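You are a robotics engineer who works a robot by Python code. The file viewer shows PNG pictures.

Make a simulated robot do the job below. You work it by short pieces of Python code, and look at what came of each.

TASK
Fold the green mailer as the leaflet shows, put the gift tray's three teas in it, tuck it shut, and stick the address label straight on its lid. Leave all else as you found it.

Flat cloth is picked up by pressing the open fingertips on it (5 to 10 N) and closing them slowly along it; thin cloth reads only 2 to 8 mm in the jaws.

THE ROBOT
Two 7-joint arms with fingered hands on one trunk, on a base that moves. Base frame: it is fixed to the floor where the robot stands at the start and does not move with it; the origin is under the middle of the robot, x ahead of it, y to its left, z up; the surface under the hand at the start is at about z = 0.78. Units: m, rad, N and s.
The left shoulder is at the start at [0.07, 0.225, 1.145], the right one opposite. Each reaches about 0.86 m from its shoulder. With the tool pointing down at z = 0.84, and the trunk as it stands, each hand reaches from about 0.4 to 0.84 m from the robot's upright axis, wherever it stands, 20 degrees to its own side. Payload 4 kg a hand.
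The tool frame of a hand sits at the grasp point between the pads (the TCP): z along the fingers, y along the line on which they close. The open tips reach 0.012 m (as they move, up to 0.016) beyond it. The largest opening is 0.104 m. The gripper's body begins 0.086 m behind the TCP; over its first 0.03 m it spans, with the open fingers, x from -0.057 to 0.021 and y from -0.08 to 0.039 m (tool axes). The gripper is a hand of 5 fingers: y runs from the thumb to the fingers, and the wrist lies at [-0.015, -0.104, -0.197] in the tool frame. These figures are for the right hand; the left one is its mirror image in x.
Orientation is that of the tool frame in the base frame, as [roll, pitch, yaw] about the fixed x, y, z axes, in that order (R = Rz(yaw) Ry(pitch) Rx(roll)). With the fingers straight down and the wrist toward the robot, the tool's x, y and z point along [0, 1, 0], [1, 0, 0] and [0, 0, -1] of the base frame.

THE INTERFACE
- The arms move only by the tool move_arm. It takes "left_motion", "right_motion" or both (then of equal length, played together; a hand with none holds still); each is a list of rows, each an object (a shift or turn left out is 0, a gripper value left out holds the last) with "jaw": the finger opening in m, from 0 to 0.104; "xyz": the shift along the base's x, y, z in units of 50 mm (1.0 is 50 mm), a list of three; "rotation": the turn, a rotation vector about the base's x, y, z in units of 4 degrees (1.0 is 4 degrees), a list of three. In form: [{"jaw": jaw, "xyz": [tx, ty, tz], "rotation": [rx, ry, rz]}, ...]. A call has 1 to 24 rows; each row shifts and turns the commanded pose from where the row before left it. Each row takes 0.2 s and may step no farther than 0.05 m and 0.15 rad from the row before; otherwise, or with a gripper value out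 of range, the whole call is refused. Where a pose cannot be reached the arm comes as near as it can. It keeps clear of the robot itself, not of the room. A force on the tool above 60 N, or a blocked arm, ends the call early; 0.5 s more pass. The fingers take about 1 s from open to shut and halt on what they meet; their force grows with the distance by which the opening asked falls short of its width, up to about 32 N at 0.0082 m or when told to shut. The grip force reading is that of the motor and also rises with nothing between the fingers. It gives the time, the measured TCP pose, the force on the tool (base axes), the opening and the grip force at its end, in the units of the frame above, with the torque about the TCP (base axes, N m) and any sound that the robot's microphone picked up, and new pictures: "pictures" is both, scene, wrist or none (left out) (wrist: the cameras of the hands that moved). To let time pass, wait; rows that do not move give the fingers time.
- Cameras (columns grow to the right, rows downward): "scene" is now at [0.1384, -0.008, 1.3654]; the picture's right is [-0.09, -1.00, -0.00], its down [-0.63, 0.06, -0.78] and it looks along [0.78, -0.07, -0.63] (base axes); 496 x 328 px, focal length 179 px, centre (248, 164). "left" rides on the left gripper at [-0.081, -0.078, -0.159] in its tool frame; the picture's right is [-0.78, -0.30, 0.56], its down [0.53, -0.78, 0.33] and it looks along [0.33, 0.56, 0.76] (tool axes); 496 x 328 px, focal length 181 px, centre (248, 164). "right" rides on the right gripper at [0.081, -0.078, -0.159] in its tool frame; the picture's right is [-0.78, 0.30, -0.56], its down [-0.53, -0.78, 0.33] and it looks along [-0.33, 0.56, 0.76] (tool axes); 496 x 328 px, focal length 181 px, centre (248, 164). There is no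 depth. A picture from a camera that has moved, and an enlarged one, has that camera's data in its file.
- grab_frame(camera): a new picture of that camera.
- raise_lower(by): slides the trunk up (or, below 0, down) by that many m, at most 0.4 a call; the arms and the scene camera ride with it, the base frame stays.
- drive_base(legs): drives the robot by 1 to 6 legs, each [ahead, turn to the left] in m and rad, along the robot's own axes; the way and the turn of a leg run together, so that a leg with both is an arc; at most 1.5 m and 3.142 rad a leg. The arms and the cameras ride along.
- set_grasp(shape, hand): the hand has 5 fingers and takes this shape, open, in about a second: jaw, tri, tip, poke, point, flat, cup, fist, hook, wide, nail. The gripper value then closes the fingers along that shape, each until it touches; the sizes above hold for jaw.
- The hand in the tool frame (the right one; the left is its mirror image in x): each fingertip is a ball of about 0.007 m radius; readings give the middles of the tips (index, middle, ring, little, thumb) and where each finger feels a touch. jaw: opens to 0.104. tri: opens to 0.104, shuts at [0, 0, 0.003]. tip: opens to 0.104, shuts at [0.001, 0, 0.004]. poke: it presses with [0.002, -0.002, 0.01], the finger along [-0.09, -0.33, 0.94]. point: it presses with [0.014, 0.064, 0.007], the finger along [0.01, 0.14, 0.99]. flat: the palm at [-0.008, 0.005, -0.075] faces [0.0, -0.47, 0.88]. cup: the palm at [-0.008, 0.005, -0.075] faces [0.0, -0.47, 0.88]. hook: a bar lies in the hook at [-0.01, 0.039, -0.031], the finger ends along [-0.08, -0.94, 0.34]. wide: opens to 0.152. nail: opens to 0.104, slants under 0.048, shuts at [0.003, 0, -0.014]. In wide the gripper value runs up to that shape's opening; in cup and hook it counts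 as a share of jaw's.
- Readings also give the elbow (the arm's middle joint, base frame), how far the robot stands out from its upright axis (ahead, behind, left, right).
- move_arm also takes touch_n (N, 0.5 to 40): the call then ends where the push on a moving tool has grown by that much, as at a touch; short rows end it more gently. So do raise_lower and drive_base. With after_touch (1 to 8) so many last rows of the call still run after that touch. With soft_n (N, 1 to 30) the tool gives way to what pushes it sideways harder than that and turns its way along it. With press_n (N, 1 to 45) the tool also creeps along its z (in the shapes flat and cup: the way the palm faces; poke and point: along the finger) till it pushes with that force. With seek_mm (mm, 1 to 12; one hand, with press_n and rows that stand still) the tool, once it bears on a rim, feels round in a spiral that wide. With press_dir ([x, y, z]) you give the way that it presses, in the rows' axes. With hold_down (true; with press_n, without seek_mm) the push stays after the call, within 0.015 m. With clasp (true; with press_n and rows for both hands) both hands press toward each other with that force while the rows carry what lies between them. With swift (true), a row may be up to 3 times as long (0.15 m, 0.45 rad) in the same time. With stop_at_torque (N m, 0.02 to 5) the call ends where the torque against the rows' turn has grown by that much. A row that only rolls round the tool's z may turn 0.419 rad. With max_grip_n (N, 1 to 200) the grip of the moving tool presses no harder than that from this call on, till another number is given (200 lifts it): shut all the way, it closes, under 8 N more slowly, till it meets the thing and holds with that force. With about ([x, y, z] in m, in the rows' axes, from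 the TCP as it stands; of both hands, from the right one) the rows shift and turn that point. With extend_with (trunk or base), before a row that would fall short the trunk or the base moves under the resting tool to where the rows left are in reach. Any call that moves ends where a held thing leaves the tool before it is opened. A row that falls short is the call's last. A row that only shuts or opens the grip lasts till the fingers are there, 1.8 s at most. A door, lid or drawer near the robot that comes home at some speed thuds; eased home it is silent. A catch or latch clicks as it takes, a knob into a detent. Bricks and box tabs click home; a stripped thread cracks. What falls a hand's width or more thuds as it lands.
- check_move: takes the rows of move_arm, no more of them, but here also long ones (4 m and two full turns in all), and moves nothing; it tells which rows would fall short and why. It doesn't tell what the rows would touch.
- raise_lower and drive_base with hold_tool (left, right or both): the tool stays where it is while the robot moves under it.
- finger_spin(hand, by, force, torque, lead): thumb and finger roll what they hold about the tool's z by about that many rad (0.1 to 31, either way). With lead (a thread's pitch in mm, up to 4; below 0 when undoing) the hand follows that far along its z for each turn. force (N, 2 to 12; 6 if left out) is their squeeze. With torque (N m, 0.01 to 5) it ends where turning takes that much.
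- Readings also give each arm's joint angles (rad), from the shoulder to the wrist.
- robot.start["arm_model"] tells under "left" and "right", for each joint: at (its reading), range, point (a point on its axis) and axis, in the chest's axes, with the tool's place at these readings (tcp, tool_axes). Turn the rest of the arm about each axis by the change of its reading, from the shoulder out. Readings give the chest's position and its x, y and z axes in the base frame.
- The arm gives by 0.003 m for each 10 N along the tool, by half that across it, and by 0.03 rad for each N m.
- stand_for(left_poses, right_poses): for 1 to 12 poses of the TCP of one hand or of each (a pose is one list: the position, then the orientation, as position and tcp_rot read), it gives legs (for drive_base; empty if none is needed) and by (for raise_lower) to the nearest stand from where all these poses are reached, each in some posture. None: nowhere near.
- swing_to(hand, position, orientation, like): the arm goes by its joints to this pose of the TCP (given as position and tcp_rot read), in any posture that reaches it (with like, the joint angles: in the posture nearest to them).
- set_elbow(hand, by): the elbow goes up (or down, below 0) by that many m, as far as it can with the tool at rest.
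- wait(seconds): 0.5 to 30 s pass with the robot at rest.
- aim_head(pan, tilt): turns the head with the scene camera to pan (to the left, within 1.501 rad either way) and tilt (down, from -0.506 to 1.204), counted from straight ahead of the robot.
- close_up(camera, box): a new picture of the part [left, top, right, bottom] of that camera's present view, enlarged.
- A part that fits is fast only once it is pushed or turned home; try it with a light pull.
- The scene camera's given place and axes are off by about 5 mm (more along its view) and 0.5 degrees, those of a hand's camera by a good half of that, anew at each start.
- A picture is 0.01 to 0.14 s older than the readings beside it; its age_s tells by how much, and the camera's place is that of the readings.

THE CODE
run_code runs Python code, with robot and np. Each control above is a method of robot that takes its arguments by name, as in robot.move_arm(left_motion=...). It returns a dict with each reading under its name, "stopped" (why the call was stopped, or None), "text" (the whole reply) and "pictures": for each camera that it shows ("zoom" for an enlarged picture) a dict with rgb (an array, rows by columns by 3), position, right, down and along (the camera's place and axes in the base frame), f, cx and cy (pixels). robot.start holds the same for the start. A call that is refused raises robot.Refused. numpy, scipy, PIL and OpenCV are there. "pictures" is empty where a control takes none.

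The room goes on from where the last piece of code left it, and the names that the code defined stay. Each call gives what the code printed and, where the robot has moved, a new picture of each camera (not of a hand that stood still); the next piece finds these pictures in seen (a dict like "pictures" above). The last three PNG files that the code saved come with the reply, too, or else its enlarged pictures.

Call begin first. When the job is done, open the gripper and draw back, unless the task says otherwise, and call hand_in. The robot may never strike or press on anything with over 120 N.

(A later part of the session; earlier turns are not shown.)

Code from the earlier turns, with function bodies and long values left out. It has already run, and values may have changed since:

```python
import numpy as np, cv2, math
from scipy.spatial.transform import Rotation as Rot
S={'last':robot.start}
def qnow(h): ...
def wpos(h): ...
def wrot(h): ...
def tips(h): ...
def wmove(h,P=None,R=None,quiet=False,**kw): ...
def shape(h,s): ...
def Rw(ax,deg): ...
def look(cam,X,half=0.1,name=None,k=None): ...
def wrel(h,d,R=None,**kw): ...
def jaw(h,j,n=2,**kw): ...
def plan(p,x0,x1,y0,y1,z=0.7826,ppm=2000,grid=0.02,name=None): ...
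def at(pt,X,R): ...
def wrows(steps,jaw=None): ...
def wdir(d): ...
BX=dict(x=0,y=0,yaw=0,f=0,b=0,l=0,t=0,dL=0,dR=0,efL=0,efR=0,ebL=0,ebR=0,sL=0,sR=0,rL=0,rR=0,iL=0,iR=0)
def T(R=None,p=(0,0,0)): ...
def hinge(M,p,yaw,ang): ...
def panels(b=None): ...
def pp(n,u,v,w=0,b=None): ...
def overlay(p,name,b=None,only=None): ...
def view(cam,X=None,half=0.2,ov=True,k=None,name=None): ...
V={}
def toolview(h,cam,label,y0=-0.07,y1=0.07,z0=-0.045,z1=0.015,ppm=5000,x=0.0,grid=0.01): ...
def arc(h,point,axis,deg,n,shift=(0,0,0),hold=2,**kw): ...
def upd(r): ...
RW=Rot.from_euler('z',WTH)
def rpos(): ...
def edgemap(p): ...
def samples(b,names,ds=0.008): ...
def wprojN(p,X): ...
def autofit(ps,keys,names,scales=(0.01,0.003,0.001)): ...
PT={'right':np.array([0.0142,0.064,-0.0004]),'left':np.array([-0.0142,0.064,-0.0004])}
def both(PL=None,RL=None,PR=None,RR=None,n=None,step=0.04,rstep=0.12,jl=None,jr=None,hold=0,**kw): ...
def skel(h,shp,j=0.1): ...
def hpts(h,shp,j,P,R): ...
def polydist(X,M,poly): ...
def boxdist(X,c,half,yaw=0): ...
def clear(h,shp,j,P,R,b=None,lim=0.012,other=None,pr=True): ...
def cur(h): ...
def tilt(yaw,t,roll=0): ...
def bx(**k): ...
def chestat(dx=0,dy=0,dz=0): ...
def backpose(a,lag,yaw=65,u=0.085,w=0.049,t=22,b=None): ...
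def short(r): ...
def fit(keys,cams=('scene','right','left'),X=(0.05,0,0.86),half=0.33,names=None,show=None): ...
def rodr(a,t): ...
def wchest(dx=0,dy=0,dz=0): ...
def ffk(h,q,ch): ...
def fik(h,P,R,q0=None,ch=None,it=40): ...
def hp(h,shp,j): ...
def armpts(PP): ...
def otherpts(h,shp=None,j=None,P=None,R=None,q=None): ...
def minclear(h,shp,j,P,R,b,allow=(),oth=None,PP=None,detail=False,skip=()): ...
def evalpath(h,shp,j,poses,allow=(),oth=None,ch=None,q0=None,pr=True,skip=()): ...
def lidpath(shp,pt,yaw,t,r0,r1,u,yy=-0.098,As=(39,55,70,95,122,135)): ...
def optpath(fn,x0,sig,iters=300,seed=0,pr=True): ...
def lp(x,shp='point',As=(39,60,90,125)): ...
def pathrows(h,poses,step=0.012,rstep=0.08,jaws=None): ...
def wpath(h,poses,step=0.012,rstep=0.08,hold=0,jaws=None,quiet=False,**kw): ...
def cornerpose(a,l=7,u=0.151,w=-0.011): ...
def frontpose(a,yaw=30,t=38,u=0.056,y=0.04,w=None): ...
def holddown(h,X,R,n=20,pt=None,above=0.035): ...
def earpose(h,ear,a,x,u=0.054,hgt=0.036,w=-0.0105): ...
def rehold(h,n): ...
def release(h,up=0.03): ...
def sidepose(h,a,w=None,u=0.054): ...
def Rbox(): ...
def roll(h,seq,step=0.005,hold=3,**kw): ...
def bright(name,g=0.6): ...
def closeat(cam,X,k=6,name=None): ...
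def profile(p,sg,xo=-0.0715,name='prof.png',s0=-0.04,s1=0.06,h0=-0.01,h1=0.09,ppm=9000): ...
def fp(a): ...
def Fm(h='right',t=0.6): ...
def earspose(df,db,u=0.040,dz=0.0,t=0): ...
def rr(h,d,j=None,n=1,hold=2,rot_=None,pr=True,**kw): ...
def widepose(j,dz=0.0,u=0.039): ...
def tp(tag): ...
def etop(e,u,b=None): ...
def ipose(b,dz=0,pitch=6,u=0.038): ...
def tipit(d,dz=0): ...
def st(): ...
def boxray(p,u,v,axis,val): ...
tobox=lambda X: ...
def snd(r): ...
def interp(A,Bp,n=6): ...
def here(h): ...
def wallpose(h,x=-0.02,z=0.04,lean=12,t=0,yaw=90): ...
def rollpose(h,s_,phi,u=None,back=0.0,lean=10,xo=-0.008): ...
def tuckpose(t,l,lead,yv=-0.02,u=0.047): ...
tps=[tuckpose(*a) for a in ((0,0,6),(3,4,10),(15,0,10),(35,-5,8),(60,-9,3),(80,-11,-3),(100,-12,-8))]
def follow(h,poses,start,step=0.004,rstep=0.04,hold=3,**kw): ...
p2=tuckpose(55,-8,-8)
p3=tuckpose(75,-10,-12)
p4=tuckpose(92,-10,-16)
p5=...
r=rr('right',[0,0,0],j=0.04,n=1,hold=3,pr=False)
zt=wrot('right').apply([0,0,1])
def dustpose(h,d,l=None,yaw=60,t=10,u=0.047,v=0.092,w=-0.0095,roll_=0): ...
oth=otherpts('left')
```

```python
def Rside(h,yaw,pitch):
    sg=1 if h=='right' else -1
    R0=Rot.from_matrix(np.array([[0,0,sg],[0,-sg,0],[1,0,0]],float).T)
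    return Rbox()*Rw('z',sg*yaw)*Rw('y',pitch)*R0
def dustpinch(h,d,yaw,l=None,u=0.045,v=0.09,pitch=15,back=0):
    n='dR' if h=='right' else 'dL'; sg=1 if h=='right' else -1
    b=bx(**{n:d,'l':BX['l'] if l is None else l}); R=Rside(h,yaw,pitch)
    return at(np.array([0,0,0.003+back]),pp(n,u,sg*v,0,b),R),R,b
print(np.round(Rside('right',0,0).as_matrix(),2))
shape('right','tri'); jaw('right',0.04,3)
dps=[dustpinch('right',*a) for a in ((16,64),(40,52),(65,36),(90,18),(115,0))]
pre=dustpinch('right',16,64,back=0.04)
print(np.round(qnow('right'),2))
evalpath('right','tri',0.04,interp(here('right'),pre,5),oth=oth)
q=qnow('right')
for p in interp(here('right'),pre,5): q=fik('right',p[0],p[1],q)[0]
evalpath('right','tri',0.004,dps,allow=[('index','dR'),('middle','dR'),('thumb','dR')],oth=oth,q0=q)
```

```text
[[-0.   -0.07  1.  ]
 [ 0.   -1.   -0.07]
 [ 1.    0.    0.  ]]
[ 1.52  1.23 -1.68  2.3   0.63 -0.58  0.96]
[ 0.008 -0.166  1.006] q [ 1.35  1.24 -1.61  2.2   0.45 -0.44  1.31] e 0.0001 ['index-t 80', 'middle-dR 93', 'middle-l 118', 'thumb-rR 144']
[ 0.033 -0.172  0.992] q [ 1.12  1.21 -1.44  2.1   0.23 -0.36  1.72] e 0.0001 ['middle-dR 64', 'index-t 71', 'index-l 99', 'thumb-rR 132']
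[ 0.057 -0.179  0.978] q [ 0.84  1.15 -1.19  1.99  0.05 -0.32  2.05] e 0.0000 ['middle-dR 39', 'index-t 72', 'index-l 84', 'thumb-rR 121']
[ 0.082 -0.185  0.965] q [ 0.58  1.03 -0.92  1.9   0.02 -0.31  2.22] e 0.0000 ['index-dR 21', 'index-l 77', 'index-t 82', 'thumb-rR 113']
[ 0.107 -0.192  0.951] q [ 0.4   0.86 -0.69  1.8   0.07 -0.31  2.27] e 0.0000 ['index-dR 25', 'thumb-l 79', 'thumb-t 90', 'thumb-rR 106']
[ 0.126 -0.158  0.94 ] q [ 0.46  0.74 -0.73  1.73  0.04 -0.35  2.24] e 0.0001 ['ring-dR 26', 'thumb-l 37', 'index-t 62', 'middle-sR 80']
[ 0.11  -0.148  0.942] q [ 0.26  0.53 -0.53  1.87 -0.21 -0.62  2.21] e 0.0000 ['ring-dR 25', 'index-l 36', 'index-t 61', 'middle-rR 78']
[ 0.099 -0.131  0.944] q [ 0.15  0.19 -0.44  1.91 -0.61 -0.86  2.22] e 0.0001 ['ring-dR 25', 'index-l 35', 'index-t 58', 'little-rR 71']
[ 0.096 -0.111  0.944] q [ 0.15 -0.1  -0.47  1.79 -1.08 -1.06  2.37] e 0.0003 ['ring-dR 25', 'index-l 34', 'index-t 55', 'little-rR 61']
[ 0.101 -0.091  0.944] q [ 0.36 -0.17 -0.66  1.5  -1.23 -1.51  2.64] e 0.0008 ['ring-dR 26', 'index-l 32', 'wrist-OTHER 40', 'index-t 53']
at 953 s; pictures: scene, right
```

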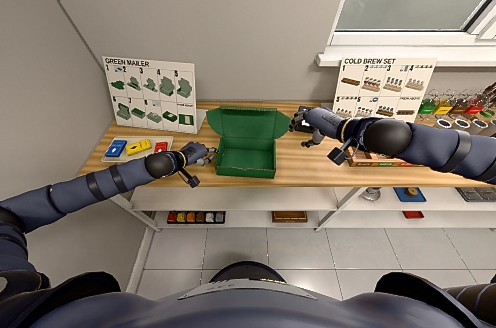

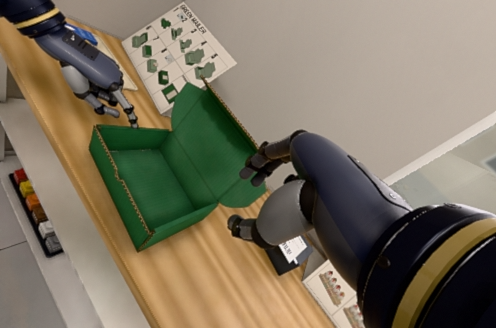

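```python
dps=[dustpinch('right',*a,pitch=25) for a in ((16,62),(40,50),(65,36),(90,21),(115,6))]
pre=dustpinch('right',16,62,back=0.04,pitch=25)
rows=pathrows('right',[pre]+dps,step=0.05,rstep=0.15); print(len(rows),robot.check_move(right_motion=rows[:24])['text'])
w=evalpath('right','tri',0.04,interp(here('right'),pre,4)+[dps[0]],oth=oth)
evalpath('right','tri',0.004,dps[-2:],allow=[('index','dR'),('middle','dR'),('thumb','dR')],oth=oth)
wpath('right',[pre],step=0.02,rstep=0.08,hold=3); wpath('right',[dps[0]],step=0.01,hold=2); st()
view('right',dps[0][0],half=0.12,ov=True); view('scene',half=0.33,X=(0.08,0,0.92))
```

```text
19 every row is in reach
right fingertips at the last pose, as now bent (base frame): [[0.577, -0.211, 0.949], [0.571, -0.209, 0.934], [0.522, -0.159, 0.944], [0.512, -0.155, 0.936], [0.589, -0.157, 0.943]]
[ 0.014 -0.167  1.004] q [ 1.33  1.22 -1.59  2.19  0.42 -0.5   1.4 ] e 0.0001 ['index-t 76', 'middle-dR 86', 'middle-l 113', 'thumb-rR 143']
[ 0.045 -0.174  0.989] q [ 1.13  1.18 -1.44  2.09  0.22 -0.47  1.83] e 0.0000 ['middle-dR 52', 'index-t 69', 'index-l 90', 'thumb-rR 129']
[ 0.076 -0.181  0.973] q [ 0.91  1.1  -1.25  1.99  0.11 -0.5   2.17] e 0.0001 ['index-dR 25', 'index-t 76', 'index-l 76', 'thumb-rR 119']
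[ 0.107 -0.189  0.958] q [ 0.68  0.97 -0.99  1.89  0.11 -0.54  2.35] e 0.0003 ['index-dR 22', 'thumb-l 77', 'thumb-t 83', 'thumb-rR 110']
[ 0.126 -0.158  0.941] q [ 0.69  0.84 -1.    1.8   0.08 -0.57  2.32] e 0.0001 ['index-dR 14', 'thumb-l 41', 'index-t 68', 'thumb-rR 83']
[ 0.096 -0.111  0.945] q [ 0.5   0.28 -0.88  1.85 -0.6  -1.54  2.48] e 0.0003 ['ring-dR 28', 'index-l 33', 'index-t 55', 'little-rR 71']
[ 0.101 -0.092  0.944] q [ 0.45 -0.04 -0.75  1.62 -0.93 -1.63  2.46] e 0.0003 ['ring-dR 29', 'index-l 30', 'index-t 52', 'wrist-OTHER 65']
right P [ 0.1034 -0.1897  0.9565] F [-0.3 -0.8  1.3] touch None q [ 0.75  1.01 -1.1   1.89  0.05 -0.52  2.46]
right P [ 0.1276 -0.159   0.9424] F [-0.3  0.4 -0.6] touch None q [ 0.79  0.88 -1.13  1.79  0.01 -0.56  2.47]
   R [ 0.1  0.4 -0.2] gap 0.0382 g 0.0 None
   L [-0.8  0.4 19.7] gap 0.0 g 0.1 [[-0.0155, 0.0639, 0.0038], None, None, None, None]
at 959 s; pictures: scene, right, right.png, scene.png
```

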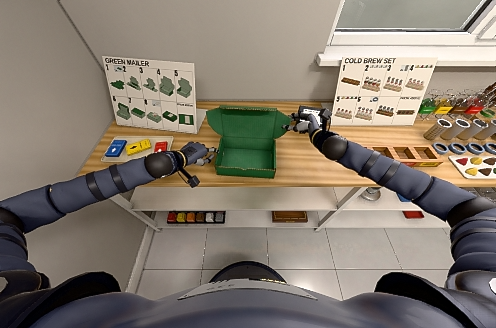

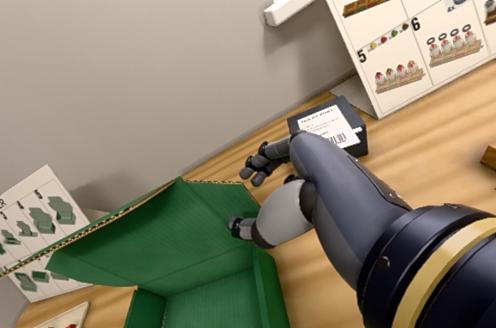

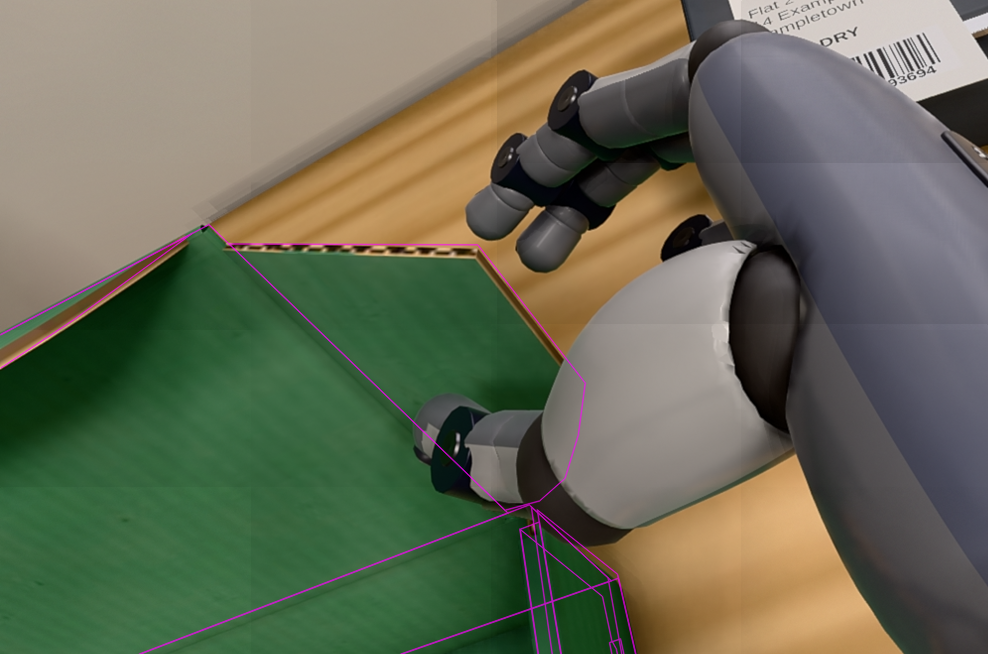

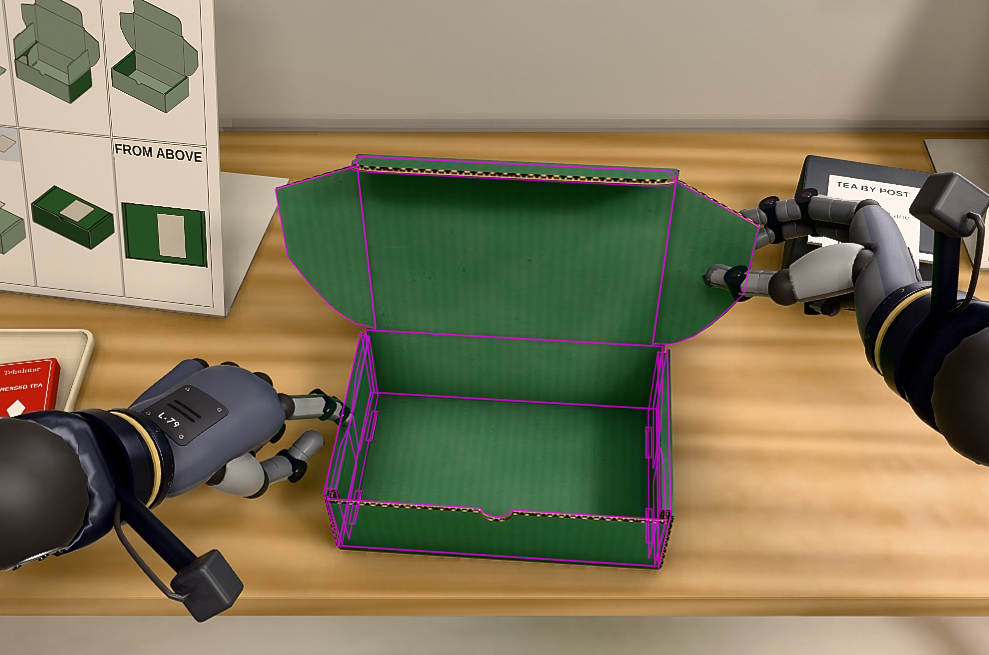

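```python
r=rr('right',[0,0,0],j=0.0,n=1,hold=5,pr=False,max_grip_n=14); snd(r); st()
follow('right',dps[1:3],dps[0]); st()
BX.update(dR=60); fit(['l','dR'],cams=('scene','left','right'),show=[],half=0.3,X=(0.1,-0.03,0.92))
follow('right',dps[3:5],dps[2]); st()
BX.update(dR=105); fit(['l','dR'],cams=('scene','left','right'),show=['left','right','scene'],half=0.3,X=(0.1,-0.03,0.92))
```

```text
R [-0.2  0.4 -0.2] gap 0.0 g 14.0 [[0.0095, -0.0008, 0.0034], [-0.0094, -0.0015, 0.0024], None, None, [-0.0008, -0.0047, 0.004]]
   L [-0.4  0.1 19.8] gap 0.0957 g 0.1 [[-0.0167, 0.0653, 0.0044], None, None, None, None]
right err [ 0.0004 -0.0038  0.0022] q [ 0.65  0.61 -1.06  1.96 -0.31 -1.32  2.61]
   R [-0.6 -5.1  2.7] gap 0.0 g 14.1 [[0.0113, -0.0019, 0.0032], [-0.0097, -0.0025, 0.0048], None, None, [0.0004, -0.0047, 0.003]]
   L [-0.6  2.1 19.8] gap 0.0957 g 0.0 [[-0.0152, 0.0642, 0.0055], None, None, None, None]
{'l': -0.5573, 'dR': 79.5683} inliers 0.28
right err [-0.0004 -0.0033  0.0014] q [ 0.63  0.11 -0.98  1.62 -0.68 -1.81  2.63]
   R [-0.5 -4.9  2.7] gap 0.0 g 13.7 [[0.0019, 0.0007, 0.0053], [-0.0068, 0.0012, 0.0055], None, None, [-0.0026, -0.0051, -0.0003]]
   L [-0.3  2.9 20.2] gap 0.0957 g 0.1 [[-0.0149, 0.0636, 0.0039], None, None, None, None]
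{'l': -0.4951, 'dR': 126.1349} inliers 0.19
at 969 s; pictures: scene, right, left, left.png, right.png, scene.png
```

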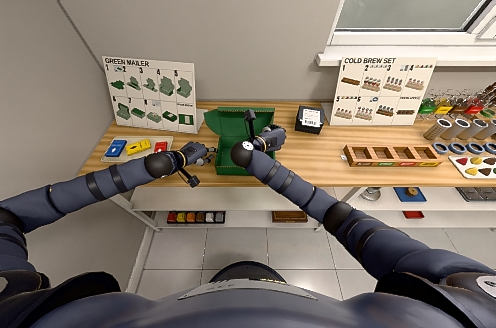

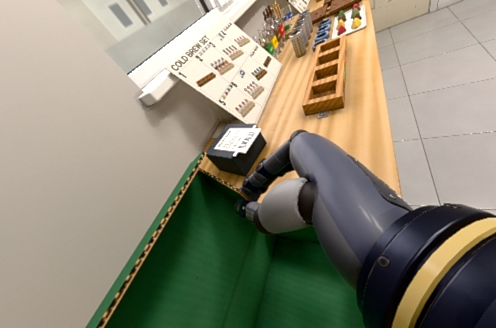

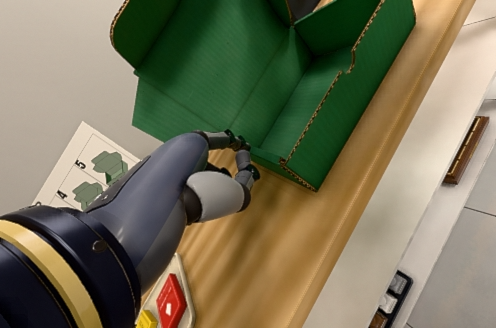

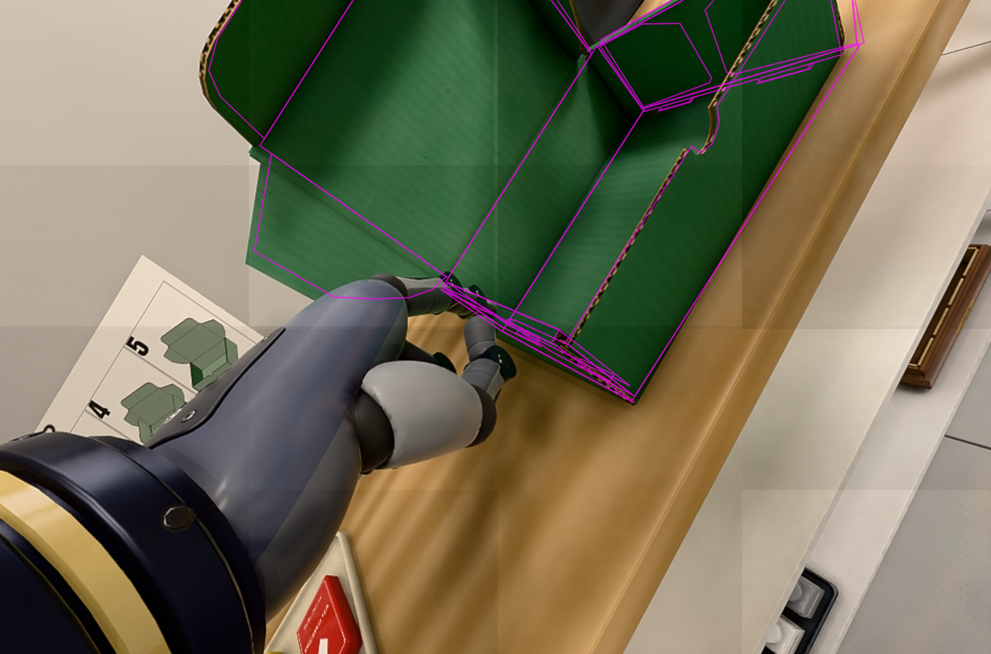

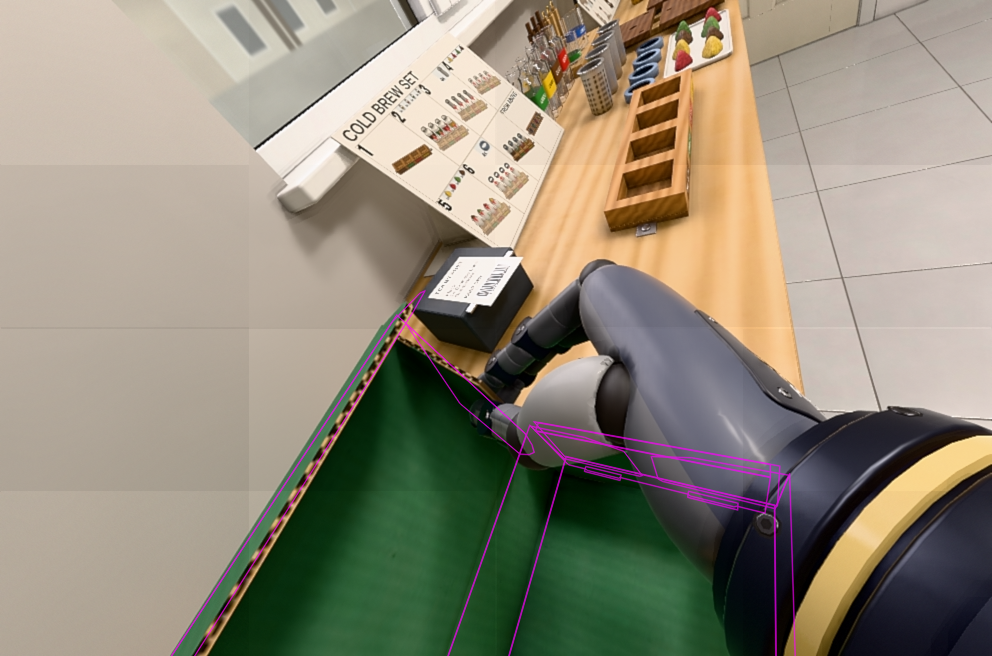

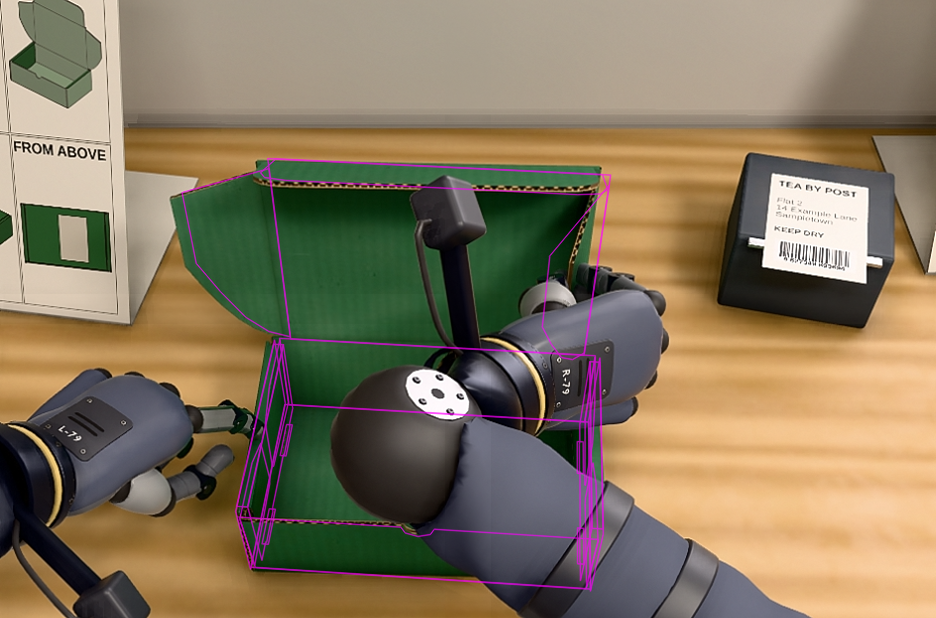

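```python
BX.update(dR=103,yaw=-2,x=0.066,l=-2)
fit(['x','y','yaw','l'],cams=('scene','left'),show=[],half=0.33,X=(0.08,0,0.92),names=['f','sL','dL','t'])
def dang(h):
    sg=1 if h=='right' else -1
    X=wpos(h)+wrot(h).apply([0,-0.002,0.003]); M=np.linalg.inv(panels()['l'][0]); c=(M@np.r_[X,1])[:3]
    return np.degrees(np.arctan2(c[2],-sg*c[1]-0.105)), np.hypot(c[2],-sg*c[1]-0.105), c[0]
print(dang('right')); BX['dR']=dang('right')[0]
overlay(V['scene'],'scene.png'); view('right',wpos('right'),half=0.1)
```

```text
{'x': 0.0674, 'y': -0.0002, 'yaw': -1.3626, 'l': 0.2143} inliers 0.51
(np.float64(105.90029306664906), np.float64(0.048452792205918506), np.float64(0.09263325723251592))
at 969 s; pictures: left.png, scene.png, right.png
```

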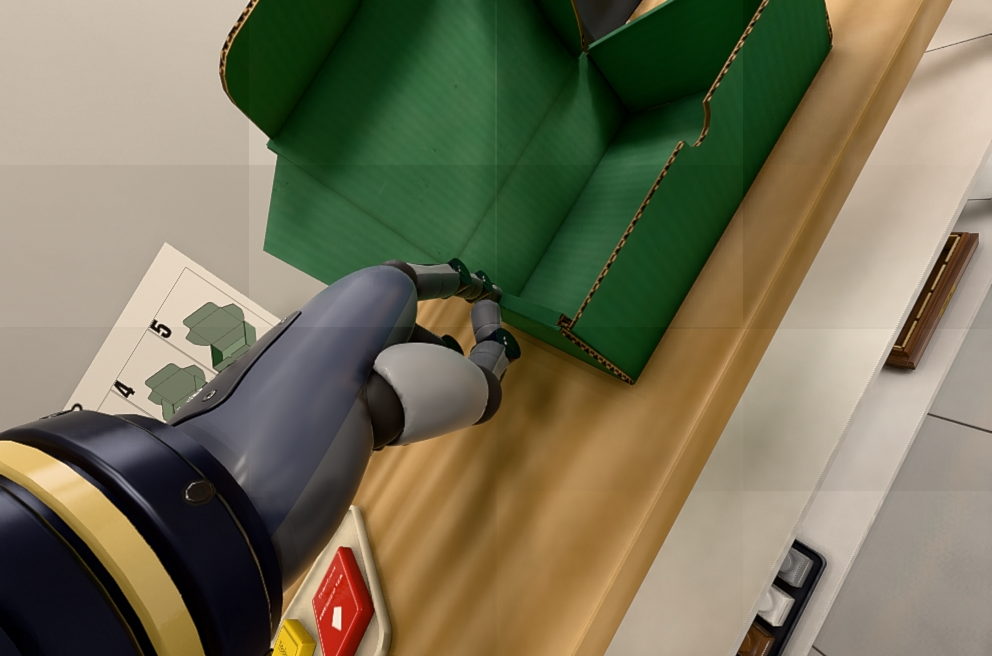

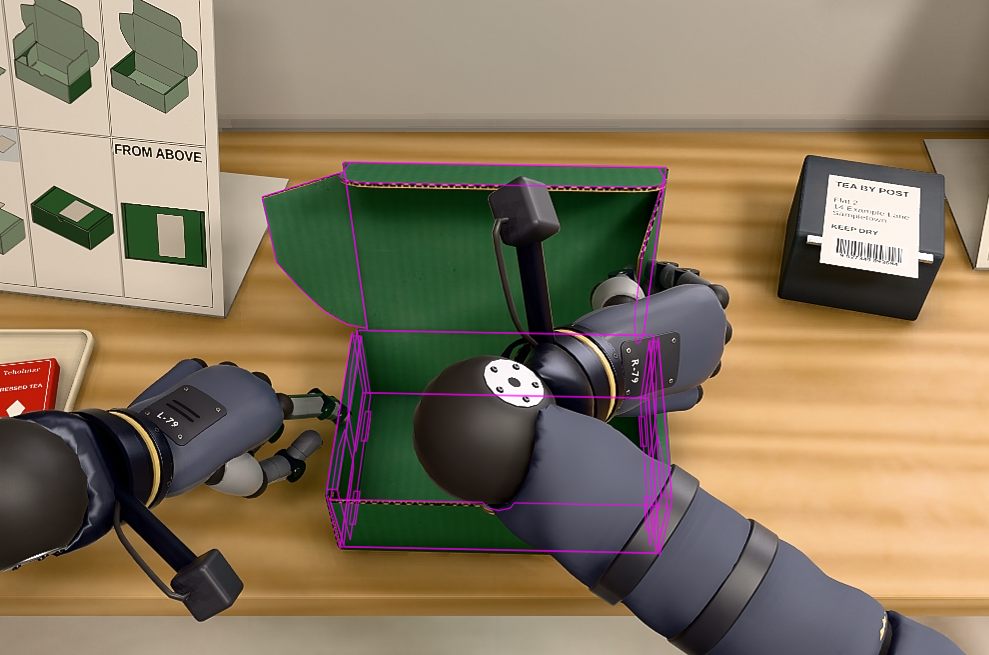

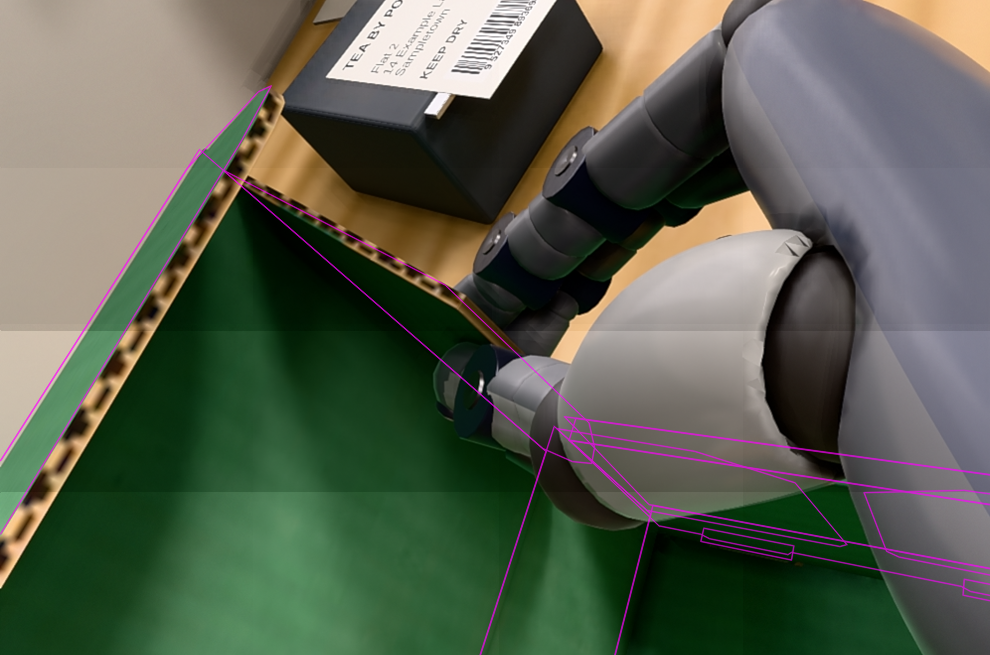

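```python
rr('right',[0.002,0.007,0],n=3,hold=2,pr=False); print(dang('right')); st()
cur_=(wpos('right'),wrot('right'))
follow('right',[dustpinch('right',82,22,pitch=25,u=0.048,v=0.092)],cur_); st()
r=rr('right',[0,0,0],j=0.04,n=1,hold=3,pr=False)
zt=wrot('right').apply([0,0,1]); rr('right',-0.045*zt+[0,-0.005,0],n=3,hold=0,pr=False)
wmove('right',[-0.03,-0.17,0.96],tilt(35,20,-8),step=0.03,rstep=0.1,quiet=True); shape('right','point'); print(np.round(qnow('right'),2))
BX.update(dR=75)
fit(['x','y','yaw','l','dR','t'],cams=('scene','left','right'),show=['scene','right'],half=0.33,X=(0.08,0,0.92))
```

```text
(np.float64(116.27379503632818), np.float64(0.0483970552389747), np.float64(0.09366887043241834))
   R [-0.5 -6.1  3.1] gap 0.0 g 14.2 [[0.008, 0.001, 0.0048], [-0.0063, 0.0, 0.0091], None, None, [-0.0005, -0.0057, -0.0009]]
   L [-0.1  3.7 20.2] gap 0.0957 g 0.0 [[-0.0142, 0.0627, 0.0039], None, None, None, None]
right err [ 0.0012  0.0032 -0.0003] q [ 0.57  0.37 -0.96  1.87 -0.48 -1.5   2.53]
   R [ 1.  -1.9  0.1] gap 0.0 g 14.3 [[0.0075, 0.0004, 0.0051], [-0.0083, -0.0012, 0.0048], None, None, [-0.0005, -0.0052, 0.0025]]
   L [-1.   3.2 20.4] gap 0.0957 g 0.0 [[-0.016, 0.0636, 0.0044], None, None, None, None]
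[ 1.07  1.18 -1.37  2.34  0.44 -0.81  0.88]
{'x': 0.0702, 'y': 0.0014, 'yaw': -0.5047, 'l': 0.8394, 'dR': 77.1603, 't': 68.042} inliers 0.63
at 983 s; pictures: scene, right, left.png, scene.png, right.png
```

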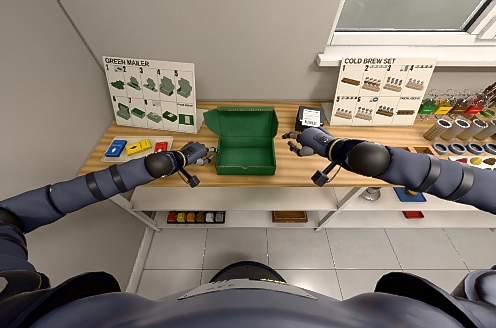

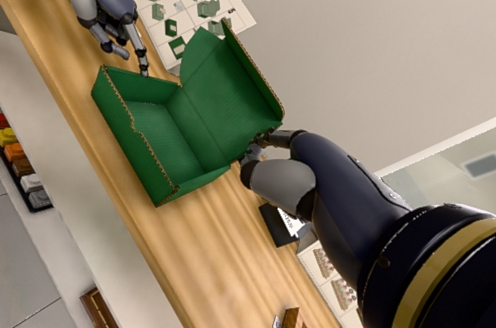

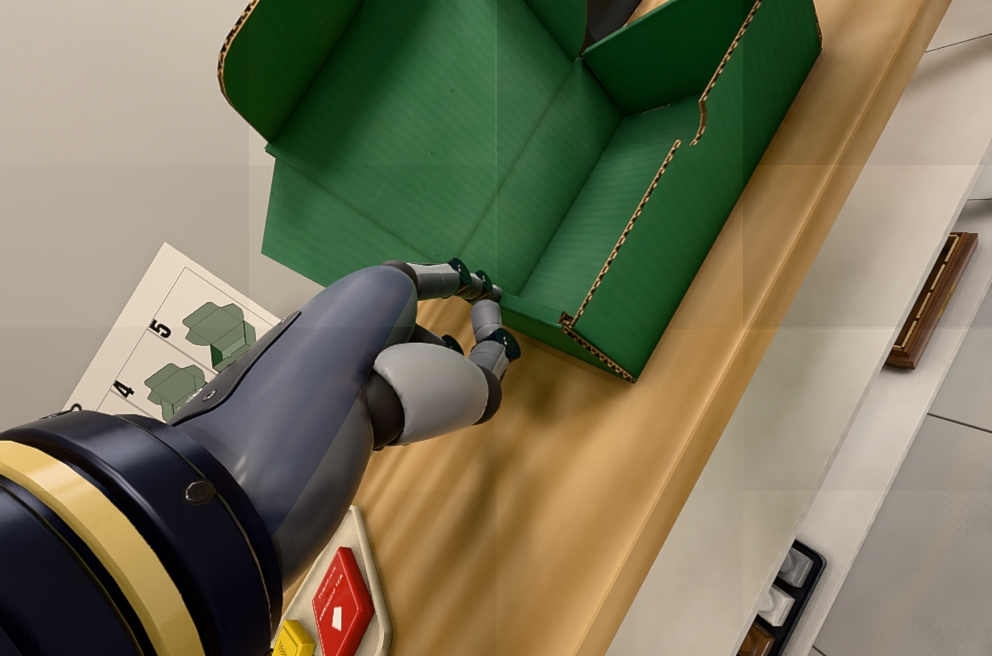

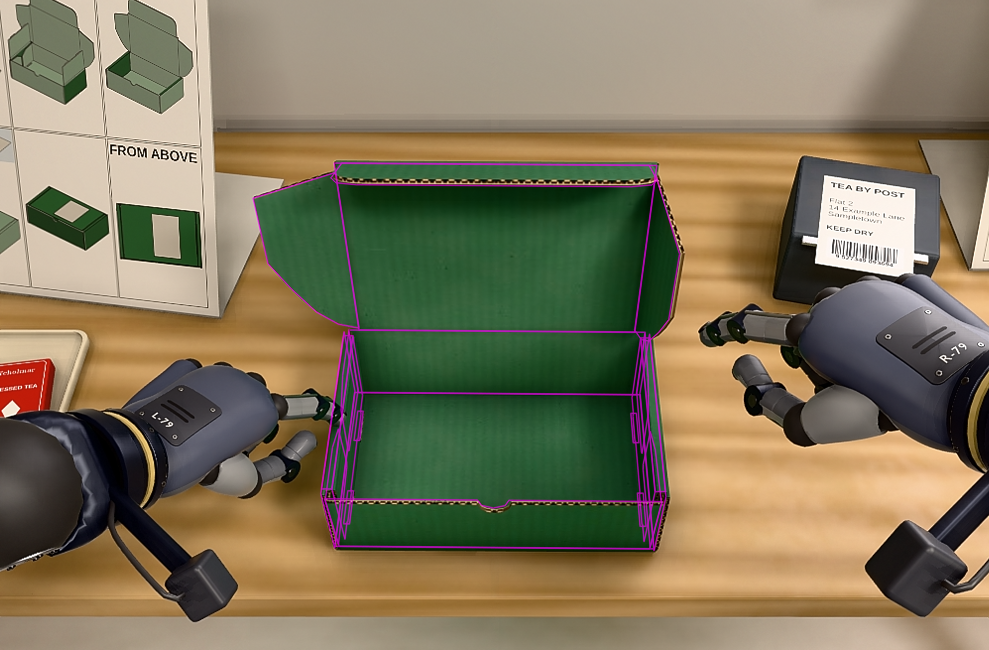

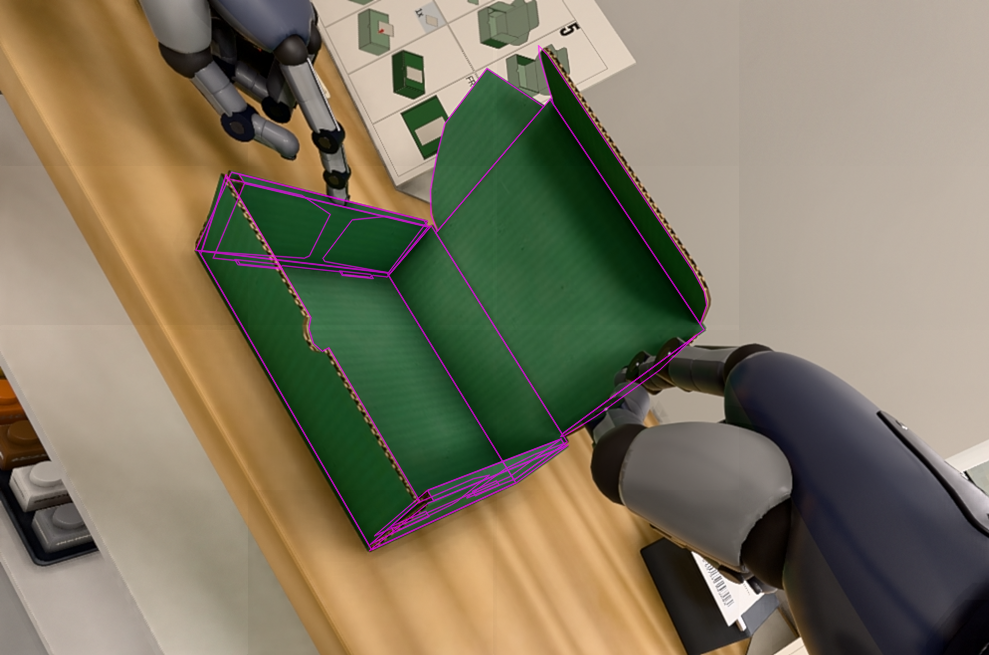

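```python
def ridgepose(h,x,yaw=45,t=20,roll_=-8,y=0.1135,dz=0):
    sg=1 if h=='right' else -1
    R=Rbox()*tilt(sg*yaw,t,sg*roll_); return at(PT[h],pp('base',x,-sg*y,0.077+dz),R),R,BX
p=ridgepose('right',0.005); up=ridgepose('right',0.005,dz=0.025); up=(up[0]+[-0.01,-0.015,0],up[1],BX)
w=evalpath('right','point',0.1,interp(here('right'),up,3)+[ridgepose('right',0.005,dz=0.005)],oth=otherpts('left'))
wpath('right',[up],step=0.02,hold=3); wpath('right',[ridgepose('right',0.005,dz=0.005)],step=0.01,hold=3)
print(np.round(tobox(tips('right')[0]),4))
X=pp('base',0.005,-0.1125,0.07); zr=closeat('right',X,k=6); zs=closeat('scene',X,k=8)
```

```text
[-0.011 -0.174  0.928] q [ 1.04  1.15 -1.41  2.21  0.42 -0.66  0.82] e 0.0001 ['index-dR 61', 'index-rR 90', 'index-sR 91', 'index-iR 92']
[ 0.01  -0.177  0.896] q [ 1.02  1.11 -1.45  2.07  0.44 -0.52  0.73] e 0.0001 ['index-dR 42', 'index-rR 58', 'index-sR 59', 'index-iR 61']
[ 0.031 -0.18   0.864] q [ 1.03  1.06 -1.51  1.92  0.5  -0.37  0.63] e 0.0003 ['index-rR 27', 'index-sR 28', 'index-dR 31', 'index-iR 32']
[ 0.041 -0.165  0.844] q [ 0.99  0.98 -1.49  1.85  0.45 -0.37  0.65] e 0.0000 ['index-rR 5', 'index-sR 6', 'index-iR 7', 'index-ebR 18']
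right P [ 0.0296 -0.1782  0.863 ] F [0.9 0.1 0.2] touch None q [ 1.05  1.05 -1.53  1.93  0.48 -0.38  0.66]
right P [ 0.0423 -0.1631  0.8451] F [-1.1  0.3 -0.8] touch None q [ 1.02  0.98 -1.52  1.85  0.45 -0.37  0.66]
[ 0.0063 -0.1124  0.0822]
at 987 s; pictures: scene, right, left, right.png, scene.png
```

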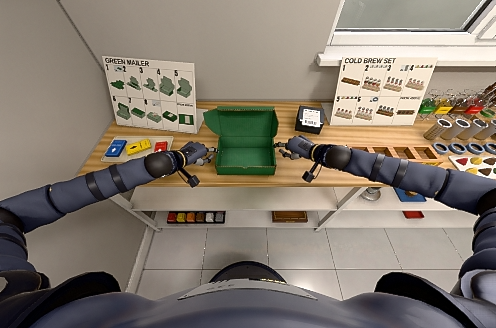

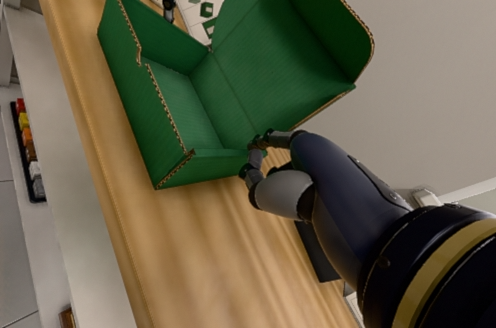

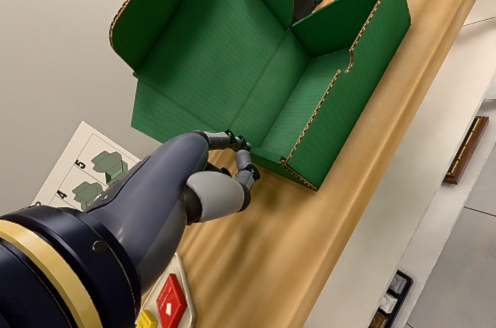

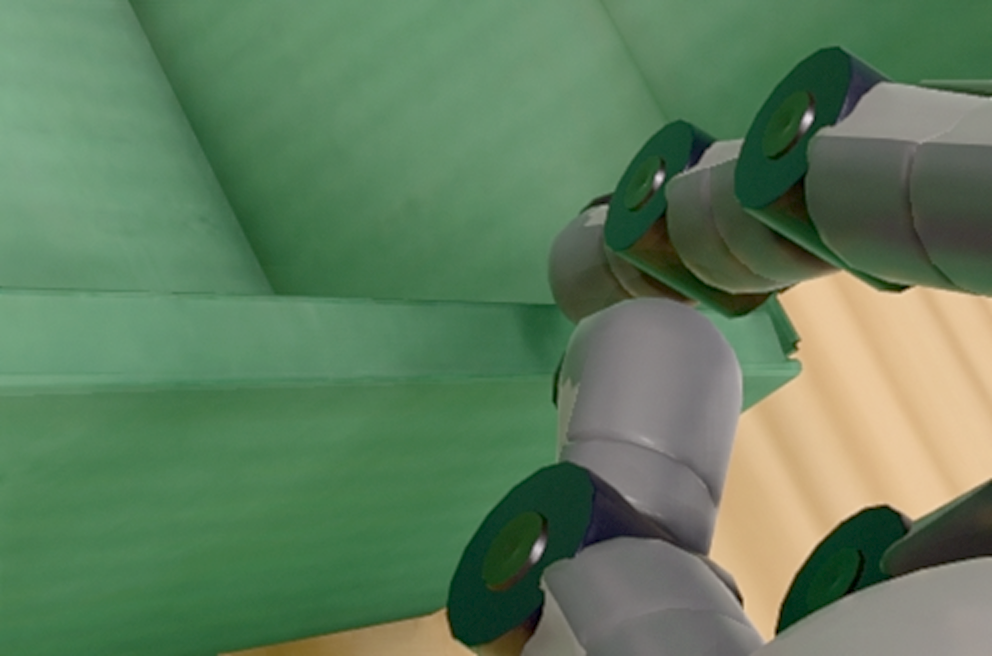

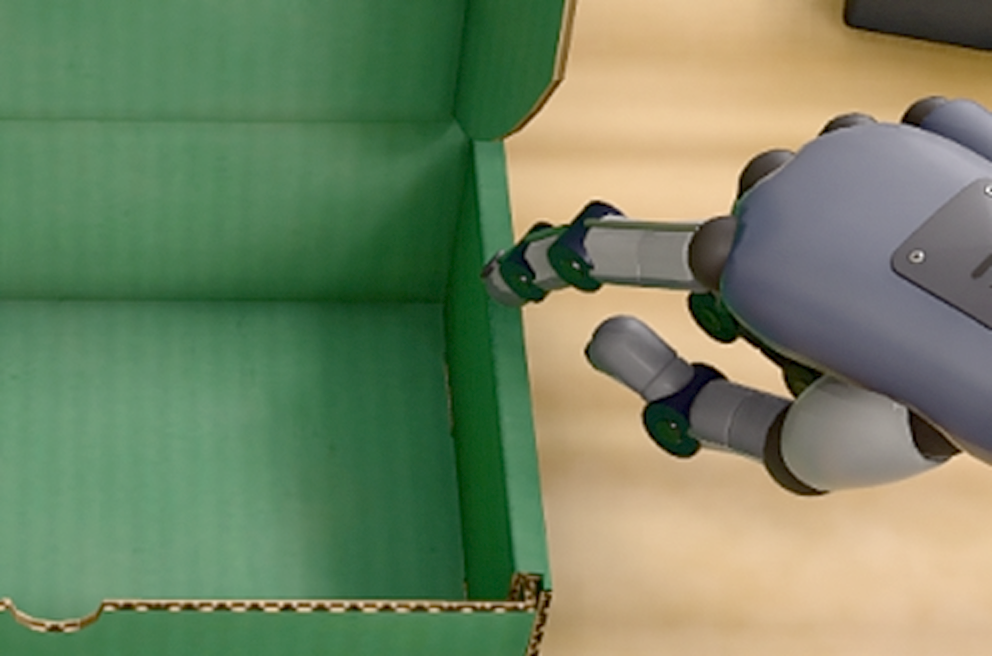

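```python
def pressridge(h,n=17,comp=0.0004,first=None):
    sg=1 if h=='right' else -1; ey=Rbox().apply([0,1,0]); ex=Rbox().apply([1,0,0]); tot=0
    for k in range(14):
        r=rr(h,-sg*comp*ey-0.0003*ex+[0,0,-0.0025],n=2,hold=3,pr=False); snd(r); t=S.get(h+'_touch')
        print(np.round(RW.inv().apply(S[h+'_mean force']),1),None if not t or t[0] is None else np.round(tobox(wpos(h)+wrot(h).apply(t[0])),4))
        if S[h+'_mean force'][2]>n: break
ey=Rbox().apply([0,1,0])
rr('right',-0.003*ey+[0,0,-0.002],n=1,hold=1,pr=False)
pressridge('right')
r=rr('left',[0,0.001,0.028],n=6,hold=1); r=rr('left',[-0.04,0.03,0.05],n=3,hold=1); st()
X=pp('base',0.005,-0.1125,0.07); zr=closeat('right',X,k=6); zs=closeat('scene',X,k=8)
```

```text
[ 0.1 -0.   0.3] None
[-0.1 -0.1  0.1] None
[-0.3 -0.5  1.3] [ 0.0056 -0.1141  0.0683]
[-0.7 -0.9  3.1] [ 0.0071 -0.1114  0.068 ]
[-0.7 -1.1  6.1] [ 0.0066 -0.1112  0.0699]
[ 0.7 -0.8  7.3] [ 0.0066 -0.1107  0.0705]
[-0.5 -0.3 10. ] [ 0.0079 -0.1108  0.0712]
[ 1.6 -0.1 12.5] [ 0.0088 -0.1111  0.07  ]
[ 1.3 -0.8 14.9] [ 0.0068 -0.1107  0.0699]
[ 2.  -0.7 17. ] [ 0.009  -0.1103  0.0698]
left [0.012  0.1647 0.8556] F [-1.2  0.2  0.8] gap 0.0961 g 0.0 touch None  
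left [-0.0273  0.1931  0.9069] F [ 0.  -0.1 -0.2] gap 0.0961 g 0.0 touch None  
   R [ 2.  -0.7 17. ] gap 0.0 g 0.0 [[0.0189, 0.067, 0.006], None, None, None, None]
   L [ 2.   0.8 18.4] gap 0.0961 g 0.0 None
at 1003 s; pictures: scene, right, left, right.png, scene.png
```

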